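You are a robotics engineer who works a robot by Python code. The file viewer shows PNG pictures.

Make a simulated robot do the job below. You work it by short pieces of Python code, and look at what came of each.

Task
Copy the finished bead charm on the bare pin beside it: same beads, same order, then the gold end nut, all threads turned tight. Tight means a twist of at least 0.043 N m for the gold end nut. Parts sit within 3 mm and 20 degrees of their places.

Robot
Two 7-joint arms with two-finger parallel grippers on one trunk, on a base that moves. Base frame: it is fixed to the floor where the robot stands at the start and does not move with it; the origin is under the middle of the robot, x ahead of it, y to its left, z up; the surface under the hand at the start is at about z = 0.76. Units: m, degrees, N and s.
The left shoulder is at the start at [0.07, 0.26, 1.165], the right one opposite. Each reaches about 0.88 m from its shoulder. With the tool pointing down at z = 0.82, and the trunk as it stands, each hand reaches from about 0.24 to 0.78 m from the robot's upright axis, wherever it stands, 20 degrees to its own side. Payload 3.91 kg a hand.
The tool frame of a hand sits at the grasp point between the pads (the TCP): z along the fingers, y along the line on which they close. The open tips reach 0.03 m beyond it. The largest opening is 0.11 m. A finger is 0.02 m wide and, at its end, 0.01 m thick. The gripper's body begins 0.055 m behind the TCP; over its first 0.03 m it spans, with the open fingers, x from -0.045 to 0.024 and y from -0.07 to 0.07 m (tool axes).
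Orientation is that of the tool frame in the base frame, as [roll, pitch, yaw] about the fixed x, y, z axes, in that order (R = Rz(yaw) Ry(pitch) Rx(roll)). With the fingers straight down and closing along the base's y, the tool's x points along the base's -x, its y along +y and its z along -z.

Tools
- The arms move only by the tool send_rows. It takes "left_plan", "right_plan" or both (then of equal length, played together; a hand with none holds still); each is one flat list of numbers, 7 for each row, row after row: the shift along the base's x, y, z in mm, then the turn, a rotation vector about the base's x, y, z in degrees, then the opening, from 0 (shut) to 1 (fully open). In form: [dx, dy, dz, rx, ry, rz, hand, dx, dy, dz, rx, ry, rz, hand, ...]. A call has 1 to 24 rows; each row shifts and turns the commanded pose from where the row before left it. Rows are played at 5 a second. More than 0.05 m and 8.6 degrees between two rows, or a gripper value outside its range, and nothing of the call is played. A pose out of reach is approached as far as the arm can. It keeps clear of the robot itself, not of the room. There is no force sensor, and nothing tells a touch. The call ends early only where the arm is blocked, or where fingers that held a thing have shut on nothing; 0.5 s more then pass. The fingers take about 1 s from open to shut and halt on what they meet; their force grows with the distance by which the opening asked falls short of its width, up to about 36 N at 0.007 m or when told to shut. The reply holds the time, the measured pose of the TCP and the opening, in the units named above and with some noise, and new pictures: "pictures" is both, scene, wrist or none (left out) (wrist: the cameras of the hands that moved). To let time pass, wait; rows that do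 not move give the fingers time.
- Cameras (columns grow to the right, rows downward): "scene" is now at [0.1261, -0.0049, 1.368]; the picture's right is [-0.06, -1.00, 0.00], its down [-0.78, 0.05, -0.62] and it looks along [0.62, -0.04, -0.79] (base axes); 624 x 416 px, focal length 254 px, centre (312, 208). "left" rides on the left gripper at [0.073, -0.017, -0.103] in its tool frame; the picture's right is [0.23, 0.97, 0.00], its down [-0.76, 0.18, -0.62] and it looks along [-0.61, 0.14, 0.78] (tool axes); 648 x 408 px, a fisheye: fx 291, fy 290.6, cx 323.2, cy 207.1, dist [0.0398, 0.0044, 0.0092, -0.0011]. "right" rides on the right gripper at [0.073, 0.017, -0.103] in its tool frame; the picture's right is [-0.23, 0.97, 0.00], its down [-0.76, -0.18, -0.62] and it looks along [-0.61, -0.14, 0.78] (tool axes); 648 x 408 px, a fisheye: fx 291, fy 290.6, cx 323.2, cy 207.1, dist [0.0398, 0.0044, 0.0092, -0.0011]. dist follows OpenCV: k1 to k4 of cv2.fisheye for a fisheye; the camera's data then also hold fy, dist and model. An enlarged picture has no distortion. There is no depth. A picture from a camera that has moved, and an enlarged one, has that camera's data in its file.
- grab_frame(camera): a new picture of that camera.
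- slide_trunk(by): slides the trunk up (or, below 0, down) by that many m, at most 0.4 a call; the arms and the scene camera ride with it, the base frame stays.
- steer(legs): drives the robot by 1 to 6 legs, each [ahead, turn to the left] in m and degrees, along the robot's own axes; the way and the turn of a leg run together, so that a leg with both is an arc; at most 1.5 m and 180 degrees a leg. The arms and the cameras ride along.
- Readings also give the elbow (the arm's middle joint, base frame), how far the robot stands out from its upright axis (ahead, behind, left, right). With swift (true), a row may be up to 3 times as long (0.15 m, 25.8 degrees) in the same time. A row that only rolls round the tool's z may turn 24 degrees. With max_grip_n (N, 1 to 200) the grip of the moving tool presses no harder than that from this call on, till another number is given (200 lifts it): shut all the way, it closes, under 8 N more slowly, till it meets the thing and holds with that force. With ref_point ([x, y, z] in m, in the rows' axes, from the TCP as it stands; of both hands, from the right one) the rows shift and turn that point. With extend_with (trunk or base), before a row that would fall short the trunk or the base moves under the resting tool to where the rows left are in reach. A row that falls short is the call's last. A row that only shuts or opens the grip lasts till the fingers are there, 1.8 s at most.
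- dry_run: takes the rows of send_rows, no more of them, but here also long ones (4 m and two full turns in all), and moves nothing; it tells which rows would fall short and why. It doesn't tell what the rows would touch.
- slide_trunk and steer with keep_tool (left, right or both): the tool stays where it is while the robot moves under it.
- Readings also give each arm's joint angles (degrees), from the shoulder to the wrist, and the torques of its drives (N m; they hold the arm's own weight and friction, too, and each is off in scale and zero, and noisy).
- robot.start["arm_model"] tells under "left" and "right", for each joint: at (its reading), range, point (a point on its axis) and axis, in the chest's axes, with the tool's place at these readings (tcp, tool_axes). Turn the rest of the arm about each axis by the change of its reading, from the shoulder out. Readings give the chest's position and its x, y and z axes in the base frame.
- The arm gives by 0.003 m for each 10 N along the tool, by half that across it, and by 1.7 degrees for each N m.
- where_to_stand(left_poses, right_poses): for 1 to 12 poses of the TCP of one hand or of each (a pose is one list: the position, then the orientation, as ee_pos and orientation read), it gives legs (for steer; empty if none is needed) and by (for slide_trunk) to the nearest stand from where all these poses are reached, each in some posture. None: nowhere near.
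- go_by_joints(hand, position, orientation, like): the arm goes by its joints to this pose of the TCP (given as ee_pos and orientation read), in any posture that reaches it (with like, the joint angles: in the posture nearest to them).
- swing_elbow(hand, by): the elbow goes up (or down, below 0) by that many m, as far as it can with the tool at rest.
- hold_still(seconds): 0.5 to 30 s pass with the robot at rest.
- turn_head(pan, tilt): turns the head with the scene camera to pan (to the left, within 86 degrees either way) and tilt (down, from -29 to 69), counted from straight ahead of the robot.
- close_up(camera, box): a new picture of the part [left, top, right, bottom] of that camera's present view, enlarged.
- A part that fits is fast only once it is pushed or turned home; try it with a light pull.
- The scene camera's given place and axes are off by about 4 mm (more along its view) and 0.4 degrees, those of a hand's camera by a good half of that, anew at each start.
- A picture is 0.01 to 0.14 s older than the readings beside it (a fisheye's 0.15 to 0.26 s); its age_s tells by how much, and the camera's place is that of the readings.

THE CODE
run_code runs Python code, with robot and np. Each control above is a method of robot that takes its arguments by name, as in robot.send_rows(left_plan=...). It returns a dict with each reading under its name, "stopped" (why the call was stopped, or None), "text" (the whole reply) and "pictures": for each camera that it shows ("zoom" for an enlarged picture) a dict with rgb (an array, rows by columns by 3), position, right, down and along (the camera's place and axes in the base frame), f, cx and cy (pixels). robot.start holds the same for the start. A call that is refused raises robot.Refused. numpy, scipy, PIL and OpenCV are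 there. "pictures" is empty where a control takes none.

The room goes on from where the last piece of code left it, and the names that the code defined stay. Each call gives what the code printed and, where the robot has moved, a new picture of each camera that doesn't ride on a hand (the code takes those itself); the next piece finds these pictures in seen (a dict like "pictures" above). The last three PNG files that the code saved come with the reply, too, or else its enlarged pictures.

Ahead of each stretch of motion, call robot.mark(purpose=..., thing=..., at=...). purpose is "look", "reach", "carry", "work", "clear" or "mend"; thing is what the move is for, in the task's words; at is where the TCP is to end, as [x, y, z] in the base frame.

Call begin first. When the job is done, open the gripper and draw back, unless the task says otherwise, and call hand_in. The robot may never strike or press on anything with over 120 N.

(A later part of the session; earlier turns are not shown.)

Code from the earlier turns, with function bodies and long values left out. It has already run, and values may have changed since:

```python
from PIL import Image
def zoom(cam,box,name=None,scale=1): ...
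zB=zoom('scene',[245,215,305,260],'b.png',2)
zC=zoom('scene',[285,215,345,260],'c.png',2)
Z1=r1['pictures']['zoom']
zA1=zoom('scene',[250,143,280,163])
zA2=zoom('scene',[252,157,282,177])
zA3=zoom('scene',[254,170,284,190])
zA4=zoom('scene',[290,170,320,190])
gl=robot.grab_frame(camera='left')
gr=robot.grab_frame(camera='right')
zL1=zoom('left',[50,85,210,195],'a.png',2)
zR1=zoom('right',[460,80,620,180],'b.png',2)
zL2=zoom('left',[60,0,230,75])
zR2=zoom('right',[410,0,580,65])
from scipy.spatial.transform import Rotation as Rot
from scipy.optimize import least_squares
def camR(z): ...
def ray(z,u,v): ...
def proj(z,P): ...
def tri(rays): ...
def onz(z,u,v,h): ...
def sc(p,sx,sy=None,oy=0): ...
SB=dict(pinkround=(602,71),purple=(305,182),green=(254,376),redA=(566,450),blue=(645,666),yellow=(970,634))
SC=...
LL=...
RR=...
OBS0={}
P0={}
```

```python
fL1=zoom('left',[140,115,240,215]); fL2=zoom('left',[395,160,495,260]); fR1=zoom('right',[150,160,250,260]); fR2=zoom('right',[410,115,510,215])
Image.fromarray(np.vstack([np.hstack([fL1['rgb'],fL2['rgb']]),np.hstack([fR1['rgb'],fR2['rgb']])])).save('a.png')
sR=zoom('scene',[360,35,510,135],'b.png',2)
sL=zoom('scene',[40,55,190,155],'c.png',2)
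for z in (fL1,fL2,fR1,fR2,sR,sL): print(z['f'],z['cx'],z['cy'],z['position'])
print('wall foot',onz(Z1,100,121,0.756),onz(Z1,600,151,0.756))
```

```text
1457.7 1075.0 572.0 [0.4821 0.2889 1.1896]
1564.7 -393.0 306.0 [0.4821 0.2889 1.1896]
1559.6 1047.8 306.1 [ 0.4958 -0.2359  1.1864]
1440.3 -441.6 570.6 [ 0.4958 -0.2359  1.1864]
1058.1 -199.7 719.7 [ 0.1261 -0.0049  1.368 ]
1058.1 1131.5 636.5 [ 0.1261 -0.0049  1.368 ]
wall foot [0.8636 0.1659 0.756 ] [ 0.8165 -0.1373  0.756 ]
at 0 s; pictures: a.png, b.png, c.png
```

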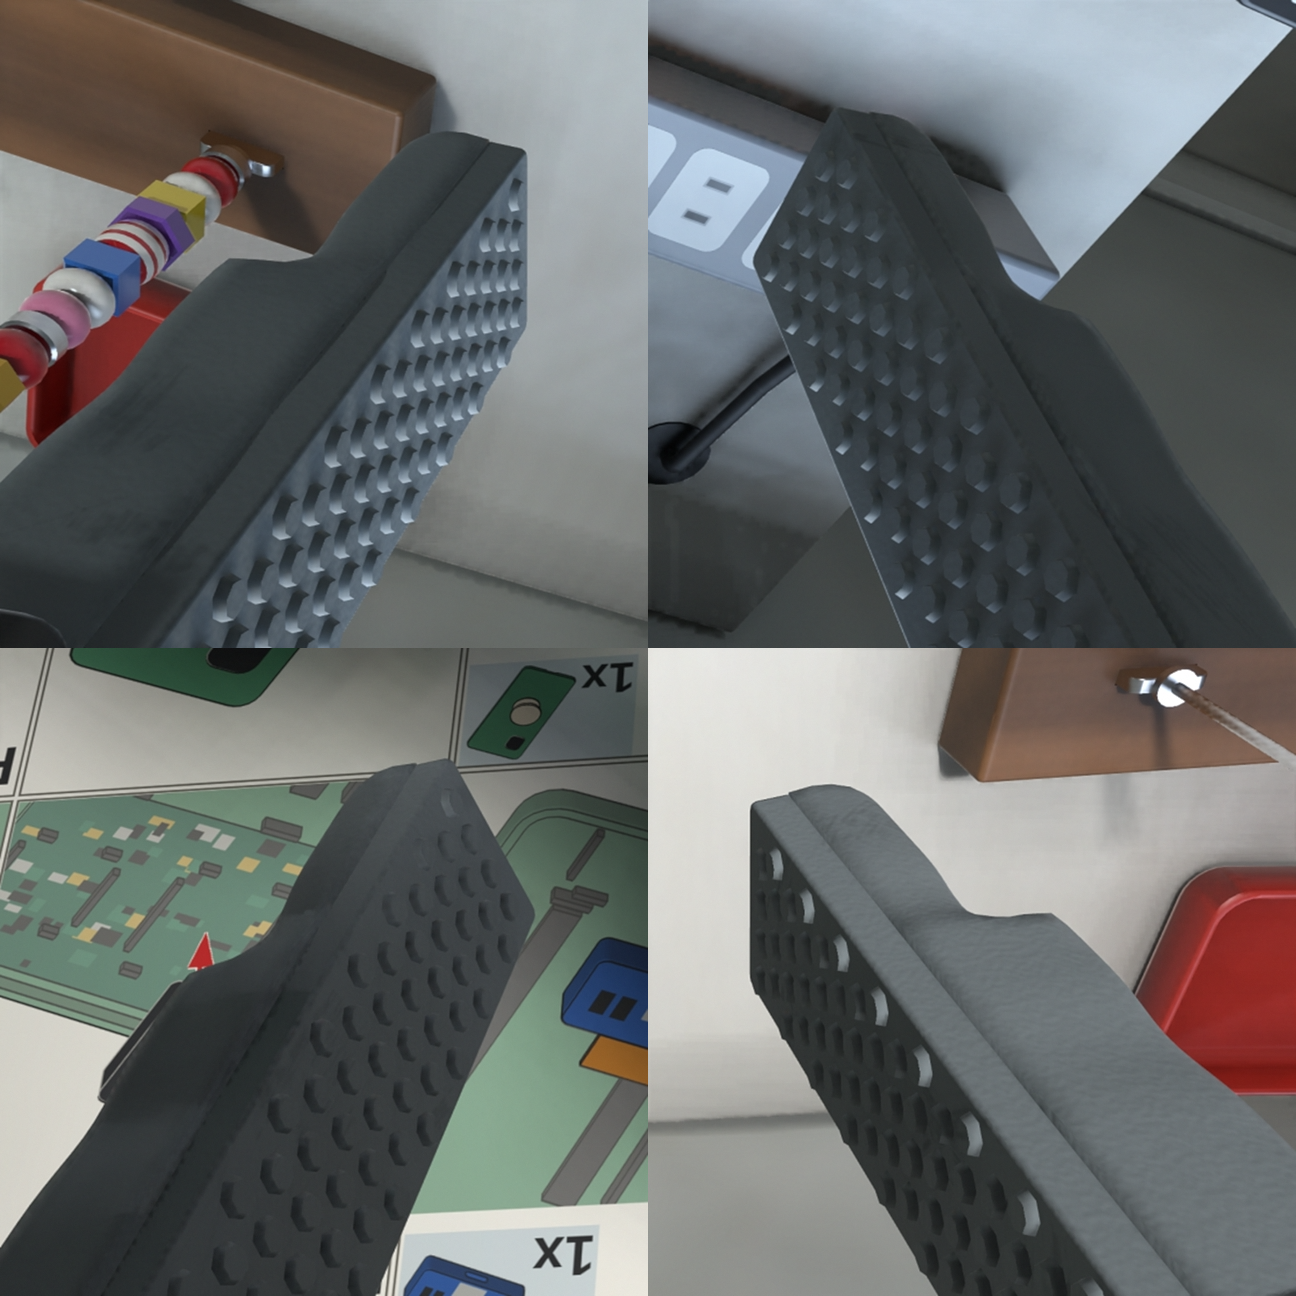

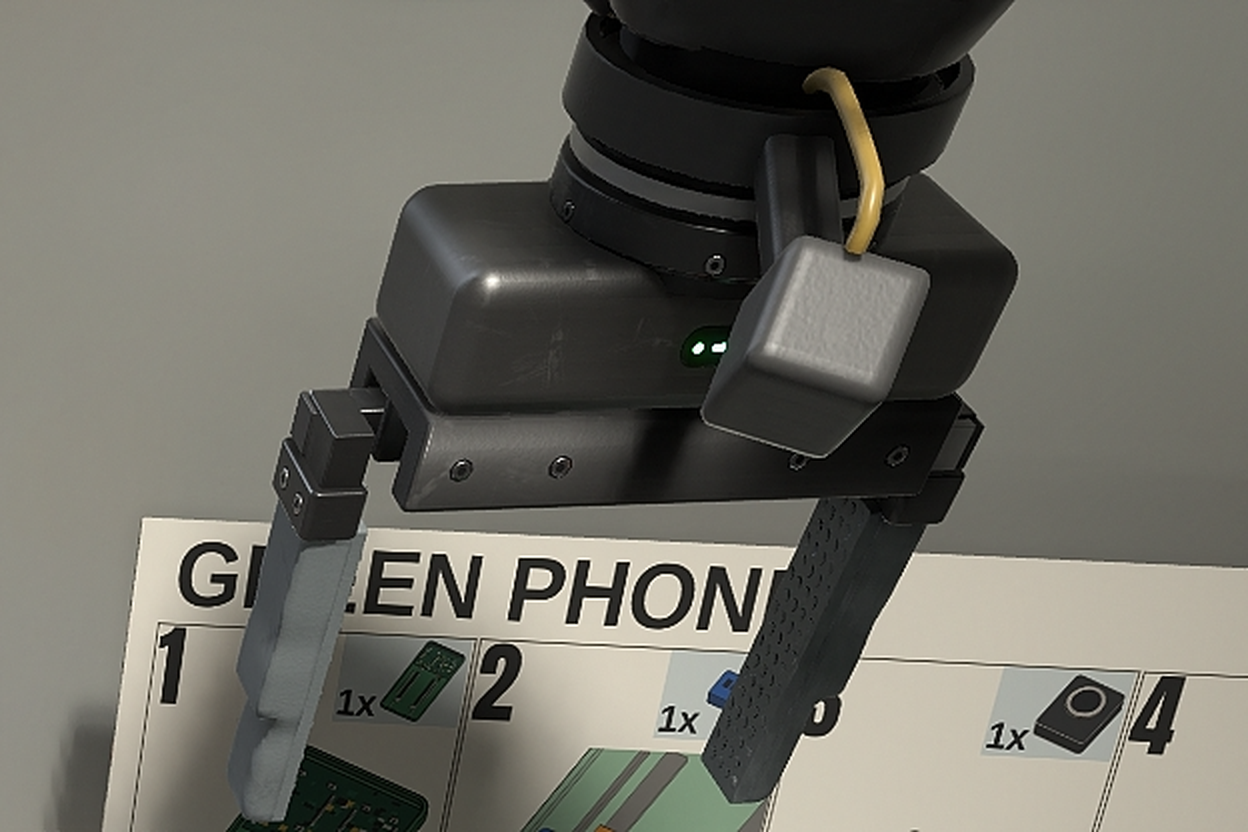

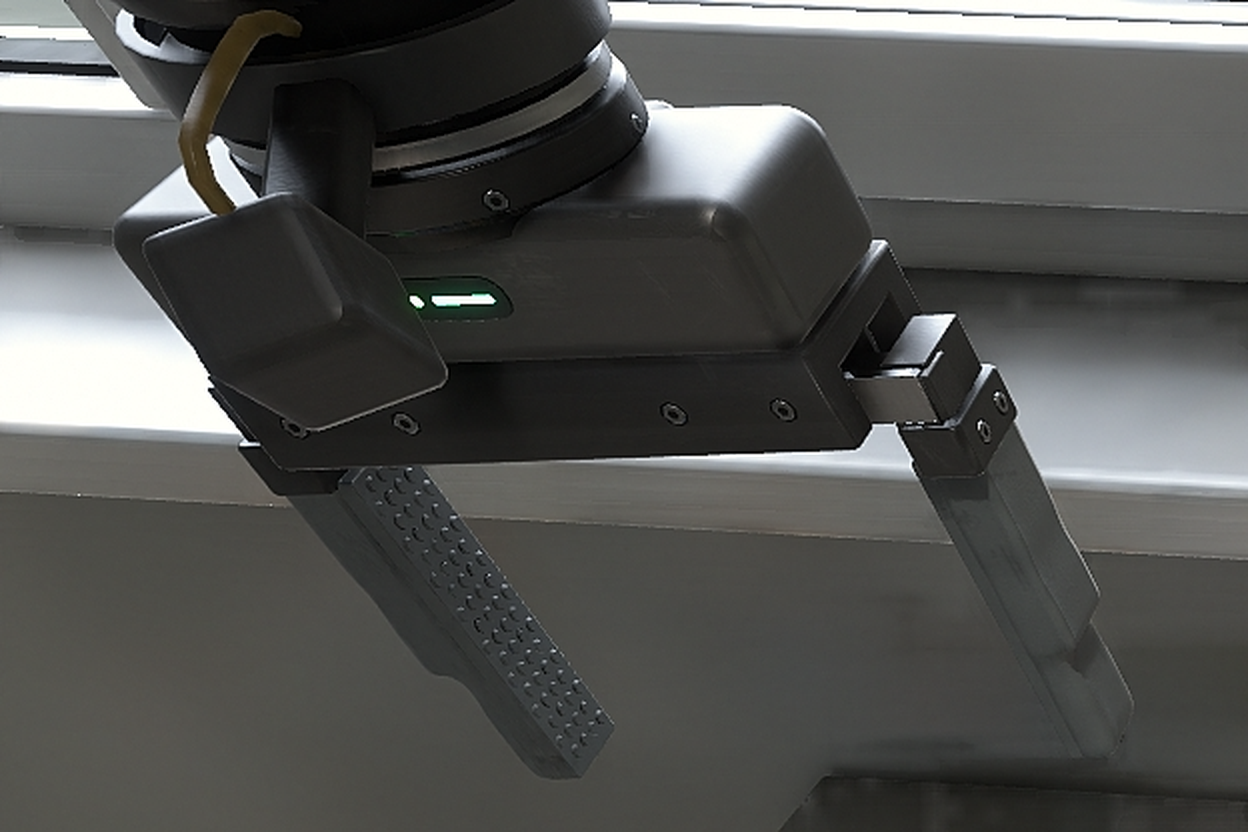

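```python
st=robot.start
def pose(r,h): return np.array(r[h+'_ee_pos'],float),Rot.from_euler('xyz',r[h+'_orientation'],degrees=True).as_matrix()
for h in('left','right'):
    p,R=pose(st,h); z=zL1 if h=='left' else zR1
    print(h,repr(st[h+'_ee_pos']),st[h+'_orientation'],R.T@(z['position']-p)); print(R.T@camR(z))
# pad corners: (hand, sx, sy): obs
FC=[('left',1,-1,'left',fL1,(526,149)),('left',-1,-1,'left',fL1,(526,325)),('left',1,1,'left',fL2,(837-648,108)),('left',-1,1,'left',fL2,(754-648,261)),
('right',1,-1,'right',fR1,(449,759-648)),('right',-1,-1,'right',fR1,(535,914-648)),('right',1,1,'right',fR2,(751-648,803-648)),('right',-1,1,'right',fR2,(751-648,980-648)),
('right',1,-1,'scene',sR,sc((729,802),2)),('right',-1,-1,'scene',sR,sc((702,758),2)),('right',1,1,'scene',sR,sc((284,820),2)),
('left',1,1,'scene',sL,sc((581,777),2)),('left',-1,1,'scene',sL,sc((614,726),2))]
def corr(z,d):
    z2=dict(z); R=camR(z); R2=R@Rot.from_rotvec(d[3:6]).as_matrix(); z2['position']=z['position']+R@d[:3]
    z2['right'],z2['down'],z2['along']=R2.T; return z2
names=list(OBS0)
def res(x):
    D={'scene':x[0:6],'left':x[6:12],'right':x[12:18]}; w,g,zt=x[18:21]; P=x[21:].reshape(-1,3); out=[]
    for i,k in enumerate(names):
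        for c,z,p in OBS0[k]: out+=list((proj(corr(z,D[c]),P[i])-p)/0.6)
    for h,sx,sy,c,z,p in FC:
        t,R=pose(st,h); out+=list((proj(corr(z,D[c]),t+R@np.array([sx*w,sy*g,zt]))-p)/(1 if c=='scene' else 3))
    out+=list(D['scene'][:3]/.004)+list(D['scene'][3:]/np.radians(.4))
    for c in('left','right'): out+=list(D[c][:3]/.002)+list(D[c][3:]/np.radians(.25))
    out+=[(w-.01)/.002,(g-.055)/.0007,(zt-.03)/.003]
    return np.array(out)
x0=np.r_[np.zeros(18),.01,.055,.03,np.array([P0[k] for k in names]).ravel()]
s=least_squares(res,x0,x_scale=1e-3); print(s.cost,len(s.fun)); X=s.x
sd=np.sqrt(np.diag(np.linalg.inv(s.jac.T@s.jac)))
for i,c in enumerate(('scene','left','right')): print(c,X[6*i:6*i+3]*1000,np.degrees(X[6*i+3:6*i+6]),sd[6*i:6*i+3]*1000)
print(X[18:21],sd[18:21])
P1={k:X[21+3*i:24+3*i] for i,k in enumerate(names)}
for i,k in enumerate(names): print(k,P1[k],sd[21+3*i:24+3*i])
DC={'scene':X[0:6],'left':X[6:12],'right':X[12:18]}
for h in('left','right'):
    p,R=pose(st,h); pts=[p,[.468,-.047,.86],[.468,-.047,.79],[.5,-.04,.95],[.679,-.014,.96],[.679,-.014,.89],[.679,-.014,.96],[.55,.128,.85],[.55,.128,.79]]
    plan=[]
    for a,b in zip(pts[:-1],pts[1:]): plan+=list((np.array(b)-a)*1000)+[0,0,0,.3]
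    print(h,robot.dry_run(**{h+'_plan':plan})['text'])
```

```text
left [0.5543, 0.3051, 1.0862] [-180.0, -0.1, 180.0] [ 0.0724 -0.0162 -0.1033]
[[ 0.2284 -0.7612 -0.6069]
 [ 0.9736  0.1777  0.1434]
 [-0.0013 -0.6236  0.7817]]
right [0.5691, -0.2528, 1.0839] [180.0, 0.0, -180.0] [ 0.0733  0.0169 -0.1025]
[[-0.2282 -0.7625 -0.6054]
 [ 0.9736 -0.1789 -0.1416]
 [-0.0004 -0.6217  0.7832]]
10.1041965311192 143
scene [-0.244  -3.0996  1.3575] [ 0.2117 -0.3262 -0.109 ] [1.517  1.6647 1.0476]
left [-1.2471 -1.4106 -1.3917] [ 0.0922 -0.0025 -0.3057] [0.2902 0.8442 1.0733]
right [ 1.066  -0.6291  1.1791] [0.057  0.1215 0.0344] [0.2964 0.8319 1.0672]
[0.0095 0.0556 0.028 ] [0.0001 0.0003 0.0013]
whiteB [ 0.478  -0.0895  0.7735] [0.0009 0.0003 0.0014]
spacerB [ 0.4688 -0.047   0.7711] [0.0009 0.0003 0.0014]
redB [ 0.4479 -0.0071  0.7762] [0.0009 0.0003 0.0014]
yellow [0.4621 0.0255 0.7765] [0.0009 0.0003 0.0014]
blue [0.4597 0.0717 0.7766] [0.0009 0.0003 0.0014]
black [ 0.487  -0.0203  0.7765] [0.0009 0.0003 0.0014]
stripe [ 0.5265 -0.0936  0.7785] [0.0009 0.0003 0.0014]
whiteA [ 0.527  -0.0507  0.7734] [0.0009 0.0003 0.0014]
spacerA [ 0.5339 -0.0179  0.7708] [0.0009 0.0003 0.0014]
pinkrond [0.5399 0.019  0.7734] [0.0009 0.0003 0.0014]
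redA [0.4963 0.0843 0.7764] [0.0009 0.0003 0.0014]
green [0.5114 0.1308 0.7769] [0.0009 0.0003 0.0014]
pinkround [0.5646 0.0812 0.7765] [0.0009 0.0003 0.0014]
purple [0.549  0.1266 0.7727] [0.0009 0.0003 0.0015]
tip [ 0.6774 -0.0137  0.9171] [0.0006 0.0003 0.0014]
pinbase [ 0.6769 -0.0137  0.8018] [0.0009 0.0003 0.0015]
left left hand would fall short: row 1, 2, 3, 4, 5, 6 (row 1: joint 5, 7 at its end (1 is at the shoulder); short by 0.211 m and 0.0 degrees; another posture of the arm reaches the last pose; with extend_with the robot looks for a place from which the rows are in reach)
right right hand would fall short: row 1, 2, 3, 4, 5, 6, 7, 8 (row 1: joint 5, 7 at its end (1 is at the shoulder); short by 0.128 m and 0.0 degrees; no clear posture reaches the last pose from here; it does with the base 0.1 m ahead and 0.0 to the left; it does with the tool turned by [15.0, 0.0, 0.0] degrees about the base axes; with extend_with the robot looks for a place from which the rows are in reach)
at 0 s; pictures: scene
```

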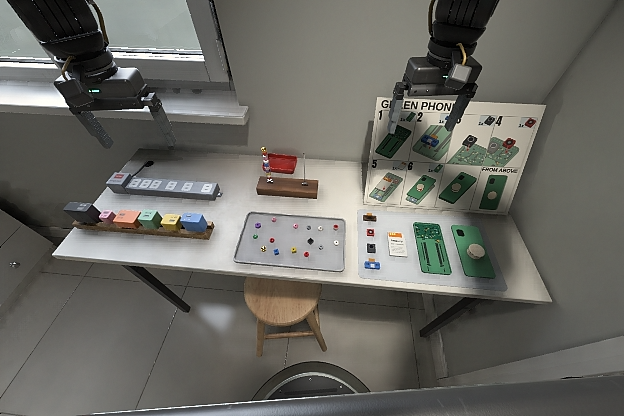

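```python
AM=st['arm_model']
def fk(h,q,chest=np.array([0,0,1.1654]),full=False):
    m=AM[h]; R=np.eye(3); t=np.zeros(3); pts=[];axs=[]
    for i in range(7):
        a=np.array(m['axis'][i]);a/=np.linalg.norm(a); p=np.array(m['point'][i])
        pts.append(R@p+t+chest); axs.append(R@a)
        Ri=Rot.from_rotvec(a*np.radians(q[i]-m['at'][i])).as_matrix()
        t=t+R@(p-Ri@p); R=R@Ri
    P=R@np.array(m['tcp'])+t+chest; RT=R@np.array(m['tool_axes']).T
    return (P,RT,pts,axs) if full else (P,RT)
RD=np.diag([-1.,1,-1])
def Rdown(yaw): return Rot.from_euler('z',yaw,degrees=True).as_matrix()@RD
from scipy.optimize import minimize
def ik(h,P,R,q0=None,chest=np.array([0,0,1.1654])):
    m=AM[h]; rg=np.array(m['range']); q0=np.array(m['at'] if q0 is None else q0,float); mid=rg.mean(1); hw=(rg[:,1]-rg[:,0])/2
    def f(q):
        p,r=fk(h,q,chest); return np.r_[(p-P)*1000,np.degrees(Rot.from_matrix(r@R.T).as_rotvec())*3,0.3*((q-mid)/hw)**6]
    s=least_squares(f,np.clip(q0,rg[:,0]+.1,rg[:,1]-.1),bounds=(rg[:,0],rg[:,1]),max_nfev=60)
    return s.x,np.linalg.norm(s.fun[:6])
np.set_printoptions(precision=4,suppress=True,linewidth=170)
for h in('right','left'):
  for ch in ([0,0,1.1654],[0,0,1.27],[0.08,0,1.1654]):
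    yaw=60 if h=='right' else -60
    for P in ([.468,-.047,.795],[.55,.128,.795],[.526,-.094,.795],[.678,-.014,.96],[.678,-.014,.90]):
        q,e=ik(h,np.array(P),Rdown(yaw),chest=np.array(ch)); print(h,ch,P,np.round(q),round(e,2),np.round(fk(h,q,np.array(ch),True)[2][3],3))
```

```text
right [0, 0, 1.1654] [0.468, -0.047, 0.795] [  92.    4. -116.   97.  -64.   -1.  123.] 0.0 [ 0.449 -0.256  1.165]
right [0, 0, 1.1654] [0.55, 0.128, 0.795] [  81.  -23. -101.   39.  -75.   -0.   93.] 15.97 [ 0.401 -0.084  1.107]
right [0, 0, 1.1654] [0.526, -0.094, 0.795] [  92.    9. -116.   88.  -64.    3.  109.] 0.0 [ 0.448 -0.291  1.163]
right [0, 0, 1.1654] [0.678, -0.014, 0.96] [ 104.  -21. -147.   31.  -58.   58.   93.] 5.84 [ 0.415 -0.112  1.223]
right [0, 0, 1.1654] [0.678, -0.014, 0.9] [  97.  -21. -147.   28.  -57.   53.   93.] 5.66 [ 0.418 -0.11   1.181]
right [0, 0, 1.27] [0.468, -0.047, 0.795] [  77.    3. -116.   83.  -62.   -9.  111.] 0.0 [ 0.437 -0.249  1.174]
right [0, 0, 1.27] [0.55, 0.128, 0.795] [ 48. -23. -33.  32. -44. -74.  22.] 15.83 [ 0.34  -0.097  1.06 ]
right [0, 0, 1.27] [0.526, -0.094, 0.795] [  79.    6. -118.   74.  -59.   -3.  100.] 0.0 [ 0.439 -0.275  1.182]
right [0, 0, 1.27] [0.678, -0.014, 0.96] [  92.  -21. -147.   25.  -55.   50.   93.] 7.63 [ 0.418 -0.11   1.254]
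right [0, 0, 1.27] [0.678, -0.014, 0.9] [  85.  -21. -147.   22.  -51.   45.   94.] 13.23 [ 0.414 -0.111  1.212]
right [0.08, 0, 1.1654] [0.468, -0.047, 0.795] [  92.    2. -117.  113.  -64.   -8.  138.] 0.0 [ 0.529 -0.247  1.165]
right [0.08, 0, 1.1654] [0.55, 0.128, 0.795] [  86.  -23. -110.   61.  -72.    5.  115.] 0.0 [ 0.486 -0.088  1.131]
right [0.08, 0, 1.1654] [0.526, -0.094, 0.795] [  92.   11. -117.  107.  -64.   -5.  124.] 0.0 [ 0.527 -0.303  1.167]
right [0.08, 0, 1.1654] [0.678, -0.014, 0.96] [ 110.   -8. -122.   65.  -66.   32.  103.] 0.0 [ 0.505 -0.184  1.277]
right [0.08, 0, 1.1654] [0.678, -0.014, 0.9] [ 102.   -7. -120.   63.  -66.   25.  102.] 0.0 [ 0.516 -0.185  1.23 ]
left [0, 0, 1.1654] [0.468, -0.047, 0.795] [  90.  -10. -114.   82.  -66.    3.  123.] 0.0 [0.438 0.167 1.154]
left [0, 0, 1.1654] [0.55, 0.128, 0.795] [  92.   12. -118.   84.  -63.    4.  103.] 0.0 [0.446 0.313 1.164]
left [0, 0, 1.1654] [0.526, -0.094, 0.795] [  85.  -20. -110.   51.  -73.    8.  103.] 0.0 [0.413 0.103 1.126]
left [0, 0, 1.1654] [0.678, -0.014, 0.96] [ 104.  -23. -147.   30.  -56.   57.   97.] 11.2 [0.409 0.099 1.22 ]
left [0, 0, 1.1654] [0.678, -0.014, 0.9] [  97.  -23. -147.   27.  -55.   53.   96.] 11.36 [0.412 0.097 1.179]
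left [0, 0, 1.27] [0.468, -0.047, 0.795] [  74.  -11. -111.   66.  -67.   -8.  109.] 0.0 [0.418 0.161 1.155]
left [0, 0, 1.27] [0.55, 0.128, 0.795] [  82.    8. -125.   72.  -53.    3.   98.] 0.01 [0.442 0.285 1.199]
left [0, 0, 1.27] [0.526, -0.094, 0.795] [ 55. -22. -46.  24. -67. -61.  48.] 0.0 [0.364 0.098 1.093]
left [0, 0, 1.27] [0.678, -0.014, 0.96] [  91.  -23. -147.   25.  -53.   49.   96.] 13.56 [0.412 0.097 1.253]
left [0, 0, 1.27] [0.678, -0.014, 0.9] [  84.  -23. -147.   22.  -50.   44.   97.] 19.43 [0.408 0.099 1.211]
left [0.08, 0, 1.1654] [0.468, -0.047, 0.795] [  90.  -11. -113.   99.  -67.   -3.  139.] 0.0 [0.516 0.162 1.154]
left [0.08, 0, 1.1654] [0.55, 0.128, 0.795] [  92.   16. -117.  104.  -64.   -4.  117.] 0.0 [0.522 0.335 1.166]
left [0.08, 0, 1.1654] [0.526, -0.094, 0.795] [  88.  -16. -112.   77.  -69.    3.  125.] 0.0 [0.504 0.125 1.144]
left [0.08, 0, 1.1654] [0.678, -0.014, 0.96] [ 108.  -12. -120.   58.  -70.   33.  101.] 0.0 [0.501 0.155 1.264]
left [0.08, 0, 1.1654] [0.678, -0.014, 0.9] [ 101.  -12. -120.   56.  -68.   27.  101.] 0.0 [0.51  0.155 1.223]
at 0 s; pictures: none, as the robot has not moved
```

```python
S0=corr(st['pictures']['scene'],DC['scene'])
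zs=zoom('scene',[200,260,420,410],'a.png',2)
print('stool feet',onz(S0,259,355,0),onz(S0,324,350,0))
for h in (.4,.45,.5): print('seat front',h,onz(S0,280,326,h),onz(S0,245,295,h),onz(S0,320,295,h))
for h in (.1,.2,.25,.3): print('base rim',h,onz(S0,312,361,h),onz(S0,253,399,h),onz(S0,370,391,h))
print('table edge',onz(S0,53,255,.76),onz(S0,300,277,.76),onz(S0,551,301,.76))
print('wall',onz(corr(Z1,DC['scene']),100,121,.76),onz(corr(Z1,DC['scene']),600,151,.76))
def fray(z,u,v):
    x=(u-z['cx'])/z['f'];y=(v-z['cy'])/z['fy'];td=np.hypot(x,y);th=td;k=z['dist']
    for _ in range(20): th=td/(1+k[0]*th**2+k[1]*th**4+k[2]*th**6+k[3]*th**8)
    return np.array(z['position']),camR(z)@np.array([np.sin(th)*x/td,np.sin(th)*y/td,np.cos(th)])
GR=corr(gr['pictures']['right'],DC['right'])
print('poster top right',tri([ray(S0,545,105),fray(GR,76,296)]))
print('poster foot left',tri([ray(S0,364,203),fray(GR,372,84)]))
print('sill corner',tri([ray(S0,246,118),fray(GR,604,212)]))
for h in (.95,1.0): print('poster top left',onz(S0,377,97,h))
```

```text
stool feet [0.3447 0.237  0.    ] [ 0.3471 -0.0705  0.    ]
seat front 0.4 [0.368 0.098 0.4  ] [0.487  0.2338 0.4   ] [ 0.4697 -0.0526  0.4   ]
seat front 0.45 [0.3557 0.0927 0.45  ] [0.4686 0.2215 0.45  ] [ 0.4521 -0.0501  0.45  ]
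seat front 0.5 [0.3434 0.0874 0.5   ] [0.4501 0.2092 0.5   ] [ 0.4346 -0.0476  0.5   ]
base rim 0.1 [ 0.2925 -0.0104  0.1   ] [0.1758 0.2325 0.1   ] [ 0.1737 -0.2387  0.1   ]
base rim 0.2 [ 0.2797 -0.01    0.2   ] [0.1721 0.2138 0.2   ] [ 0.1702 -0.2203  0.2   ]
base rim 0.25 [ 0.2732 -0.0098  0.25  ] [0.1703 0.2044 0.25  ] [ 0.1684 -0.2111  0.25  ]
base rim 0.3 [ 0.2668 -0.0095  0.3   ] [0.1685 0.1951 0.3   ] [ 0.1667 -0.2018  0.3   ]
table edge [0.4934 0.6689 0.76  ] [0.3915 0.0118 0.76  ] [ 0.2961 -0.5778  0.76  ]
wall [0.8687 0.1716 0.76  ] [ 0.8219 -0.1318  0.76  ]
poster top right (array([ 0.6934, -0.624 ,  1.0253]), [np.float64(0.7623613643316371), np.float64(0.7623613643318475)])
poster foot left (array([ 0.6138, -0.1902,  0.7686]), [np.float64(0.7572052946253601), np.float64(0.7572052946252164)])
sill corner (array([0.8082, 0.149 , 0.9384]), [np.float64(9.274592551468958), np.float64(9.274592551468594)])
poster top left [ 0.8997 -0.2577  0.95  ]
poster top left [ 0.8078 -0.2275  1.    ]
at 0 s; pictures: a.png
```

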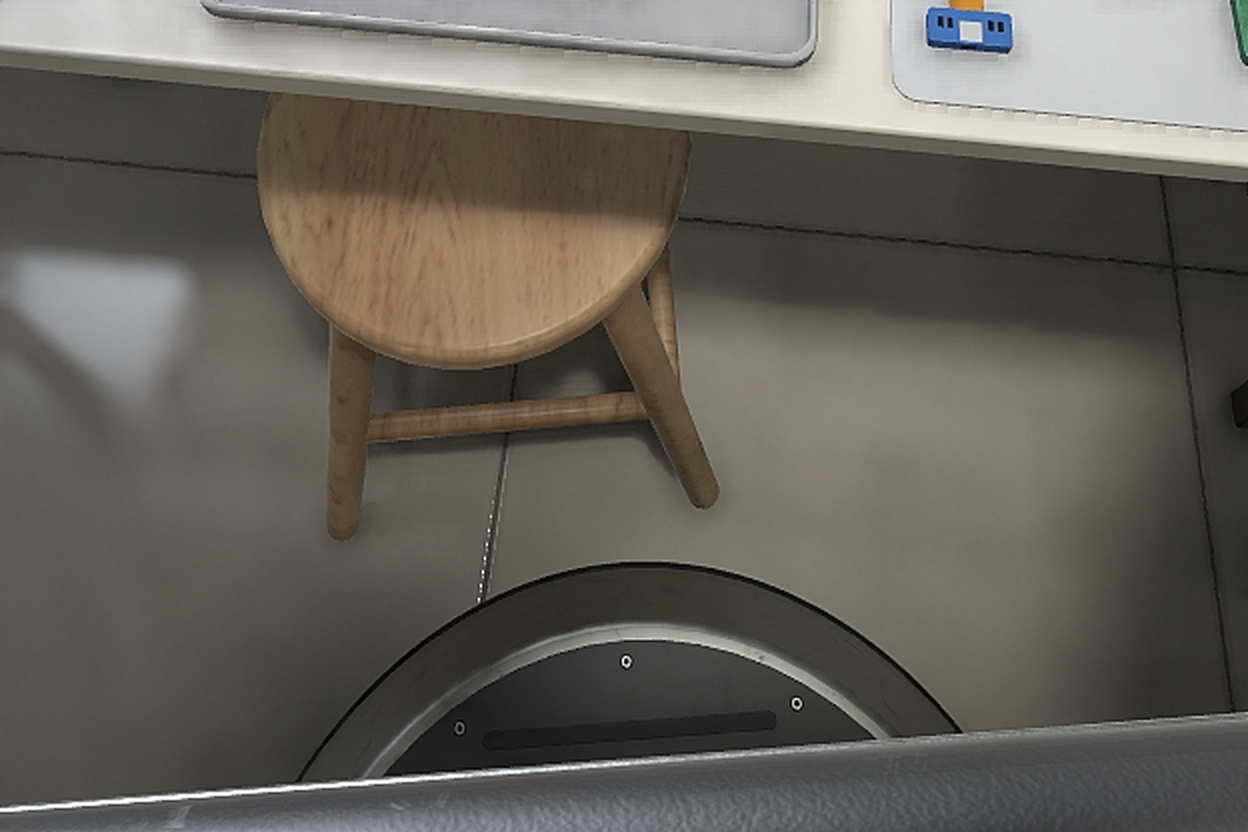

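```python
for hd in (18,24,30):
  Rb=Rot.from_euler('z',hd,degrees=True).as_matrix()
  for P in ([.448,-.007,.795],[.55,.128,.795],[.526,-.094,.795],[.478,-.09,.88],[.678,-.014,.97],[.678,-.014,.88]):
        q,e=ik('right',Rb.T@np.array(P),Rb.T@Rdown(171),q0=[100,10,-116,85,-64,10,20]); print(hd,P,np.round(q),round(e,2))
ps=[[.448,-.007,.795,180,0,-9],[.55,.128,.795,180,0,-9],[.526,-.094,.795,180,0,-9],[.678,-.014,.98,180,0,-9],[.678,-.014,.88,180,0,-9]]
print(robot.where_to_stand(right_poses=ps)['text'])
print(Rot.from_matrix(Rdown(171)).as_euler('xyz',degrees=True))
```

```text
18 [0.448, -0.007, 0.795] [  92.   18. -118.  115.  -64.   -9.   31.] 0.0
18 [0.55, 0.128, 0.795] [  90.    0. -117.   72.  -65.    9.   10.] 0.0
18 [0.526, -0.094, 0.795] [  92.   34. -117.  109.  -65.   -6.   10.] 0.0
18 [0.478, -0.09, 0.88] [ 106.   33. -119.  126.  -66.   -0.   26.] 0.0
18 [0.678, -0.014, 0.97] [ 111.   14. -126.   68.  -69.   30.  -10.] 0.0
18 [0.678, -0.014, 0.88] [ 100.   15. -122.   66.  -67.   21.  -11.] 0.0
24 [0.448, -0.007, 0.795] [  92.   25. -119.  121.  -65.  -12.   36.] 0.0
24 [0.55, 0.128, 0.795] [  91.    9. -116.   81.  -64.    5.   16.] 0.0
24 [0.526, -0.094, 0.795] [  92.   43. -117.  115.  -66.   -9.   13.] 0.0
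24 [0.478, -0.09, 0.88] [ 107.   41. -121.  132.  -67.   -3.   29.] 0.0
24 [0.678, -0.014, 0.97] [ 114.   25. -126.   78.  -69.   26.   -6.] 0.0
24 [0.678, -0.014, 0.88] [ 102.   26. -121.   76.  -67.   17.   -7.] 0.0
30 [0.448, -0.007, 0.795] [  92.   33. -119.  127.  -66.  -16.   40.] 0.0
30 [0.55, 0.128, 0.795] [  92.   18. -116.   89.  -64.    2.   20.] 0.0
30 [0.526, -0.094, 0.795] [  91.   52. -117.  120.  -66.  -12.   15.] 0.0
30 [0.478, -0.09, 0.88] [ 109.   49. -123.  137.  -68.   -5.   33.] 0.0
30 [0.678, -0.014, 0.97] [ 116.   35. -127.   86.  -70.   23.   -2.] 0.0
30 [0.678, -0.014, 0.88] [ 103.   36. -121.   84.  -68.   13.   -4.] 0.0
legs: [[0.0, 30.0]]
by: 0.0
[180.   0.  -9.]
at 0 s; pictures: scene
```

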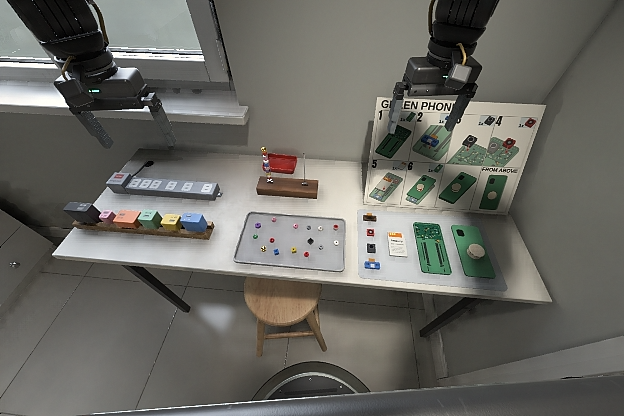

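```python
robot.mark(purpose='reach',thing='silver spacer bead',at=[0.622,-0.021,1.084])
r=robot.steer(legs=[[0,22]]); print(r['text'])
r=robot.turn_head(pan=-23,tilt=50); print(r['text'])
print({k:v for k,v in r['pictures']['scene'].items() if k!='rgb'})
LAST=r
g=robot.grab_frame(camera='right'); G=g['pictures']['right']; print({k:v for k,v in G.items() if k!='rgb'}); print(g.keys())
Image.fromarray(G['rgb']).resize((1296,816),Image.LANCZOS).save('a.png')
```

```text
clock: 1.7
left_ee_pos: [0.4002, 0.4885, 1.0864]
left_orientation: [179.9, 0.0, -157.8]
left_finger_gap: 0.1099
left_joint angles: [126.0, 31.9, -117.7, 89.3, -83.7, 30.0, 141.6]
left_joint torques: [27.61, -2.11, 5.33, -4.46, -0.17, 0.13, -0.22]
left_elbow: [0.1619, 0.5368, 1.3508]
right_ee_pos: [0.6231, -0.0217, 1.0842]
right_orientation: [179.9, 0.1, -157.9]
right_finger_gap: 0.1099
right_joint angles: [123.3, 25.4, -114.5, 85.6, -83.7, 30.3, 145.3]
right_joint torques: [20.49, -0.06, 7.67, -2.3, 0.04, -0.08, -0.05]
right_elbow: [0.4945, -0.232, 1.3478]
trunk travel left (down, up): [-0.675, 0.265]
robot x, y, heading: [-0.0026, -0.002, 22.2]
stands out: [0.622, 0.284, 0.517, 0.48]
chest position: [0.0012, -0.002, 1.1646]
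chest axes: [[0.9266, 0.3762, -0.0003], [-0.3762, 0.9266, 0.0014], [0.0008, -0.0012, 1.0]]
head pan, tilt: [-3.7, 51.8]
clock: 2.9
left_ee_pos: [0.4001, 0.4919, 1.0866]
left_orientation: [-180.0, -0.1, -157.8]
left_finger_gap: 0.1099
left_joint angles: [126.0, 31.9, -117.7, 89.3, -83.7, 30.0, 141.6]
left_joint torques: [27.64, -2.67, 5.16, -4.21, -0.18, 0.22, -0.14]
left_elbow: [0.1619, 0.5368, 1.3508]
right_ee_pos: [0.6217, -0.0189, 1.0846]
right_orientation: [180.0, 0.1, -157.9]
right_finger_gap: 0.1099
right_joint angles: [123.3, 25.4, -114.5, 85.6, -83.7, 30.3, 145.3]
right_joint torques: [20.11, 0.28, 6.73, -2.87, -0.04, 0.06, -0.11]
right_elbow: [0.4945, -0.232, 1.3478]
trunk travel left (down, up): [-0.675, 0.265]
robot x, y, heading: [-0.0026, -0.002, 22.2]
stands out: [0.622, 0.284, 0.519, 0.478]
chest position: [-0.0003, 0.0018, 1.1655]
chest axes: [[0.9268, 0.3756, -0.0002], [-0.3756, 0.9268, -0.0001], [0.0002, 0.0002, 1.0]]
head pan, tilt: [-22.9, 50.1]
{'position': array([0.1243, 0.0178, 1.3703]), 'right': array([-0.0146, -0.9999,  0.0002]), 'down': array([-0.767 ,  0.0111, -0.6415]), 'along': array([ 0.6414, -0.0095, -0.7671]), 'f': 254.4, 'cx': 312.0, 'cy': 208.0, 'age_s': 0.125}
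{'position': array([ 0.5486, -0.0324,  1.1862]), 'right': array([-0.1564,  0.9877,  0.    ]), 'down': array([0.7733, 0.1224, 0.622 ]), 'along': array([ 0.6144,  0.0973, -0.783 ]), 'f': 291.0, 'cx': 323.2, 'cy': 207.1, 'fy': 290.6, 'dist': array([ 0.0398,  0.0044,  0.0092, -0.0011]), 'model': 'fisheye', 'age_s': 0.205}
dict_keys(['stopped', 'text', 'taken', 'pictures'])
at 3 s; pictures: scene, a.png
```

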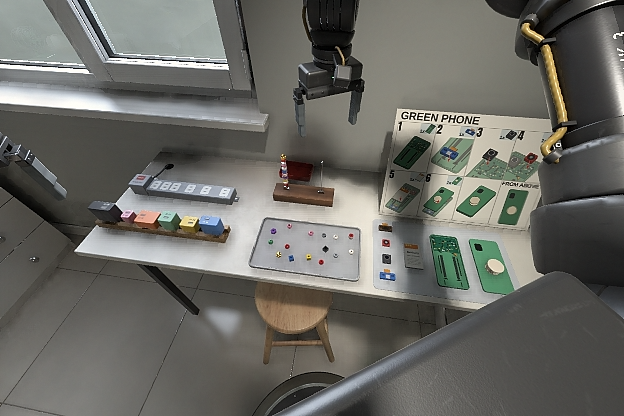

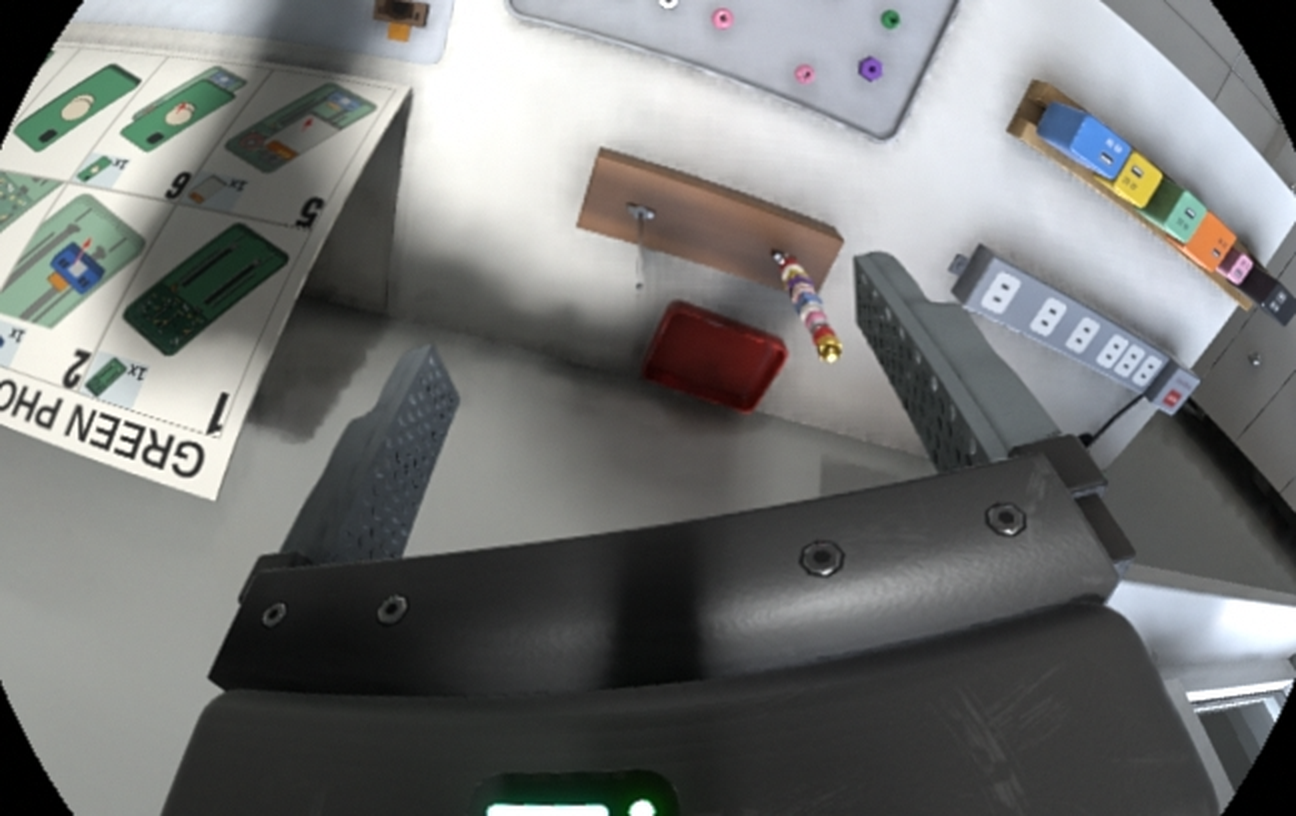

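```python
w1=zoom('right',[370,115,440,185],'a.png',2)
w2=zoom('right',[280,0,480,200],'b.png',2)
s1=zoom('scene',[255,145,359,214]); s2=zoom('scene',[255,215,359,284])
Image.fromarray(np.vstack([s1['rgb'],s2['rgb']])).resize((1248,1664),Image.LANCZOS).save('c.png')
for z in (w1,w2,s1,s2): print(z['f'],z['cx'],z['cy'],z['position'])
```

```text
2377.7 -385.8 823.7 [ 0.5486 -0.0324  1.1862]
714.5 135.0 665.4 [ 0.5486 -0.0324  1.1862]
1526.1 342.0 379.0 [0.1243 0.0178 1.3703]
1526.1 342.0 -41.0 [0.1243 0.0178 1.3703]
at 3 s; pictures: a.png, b.png, c.png
```

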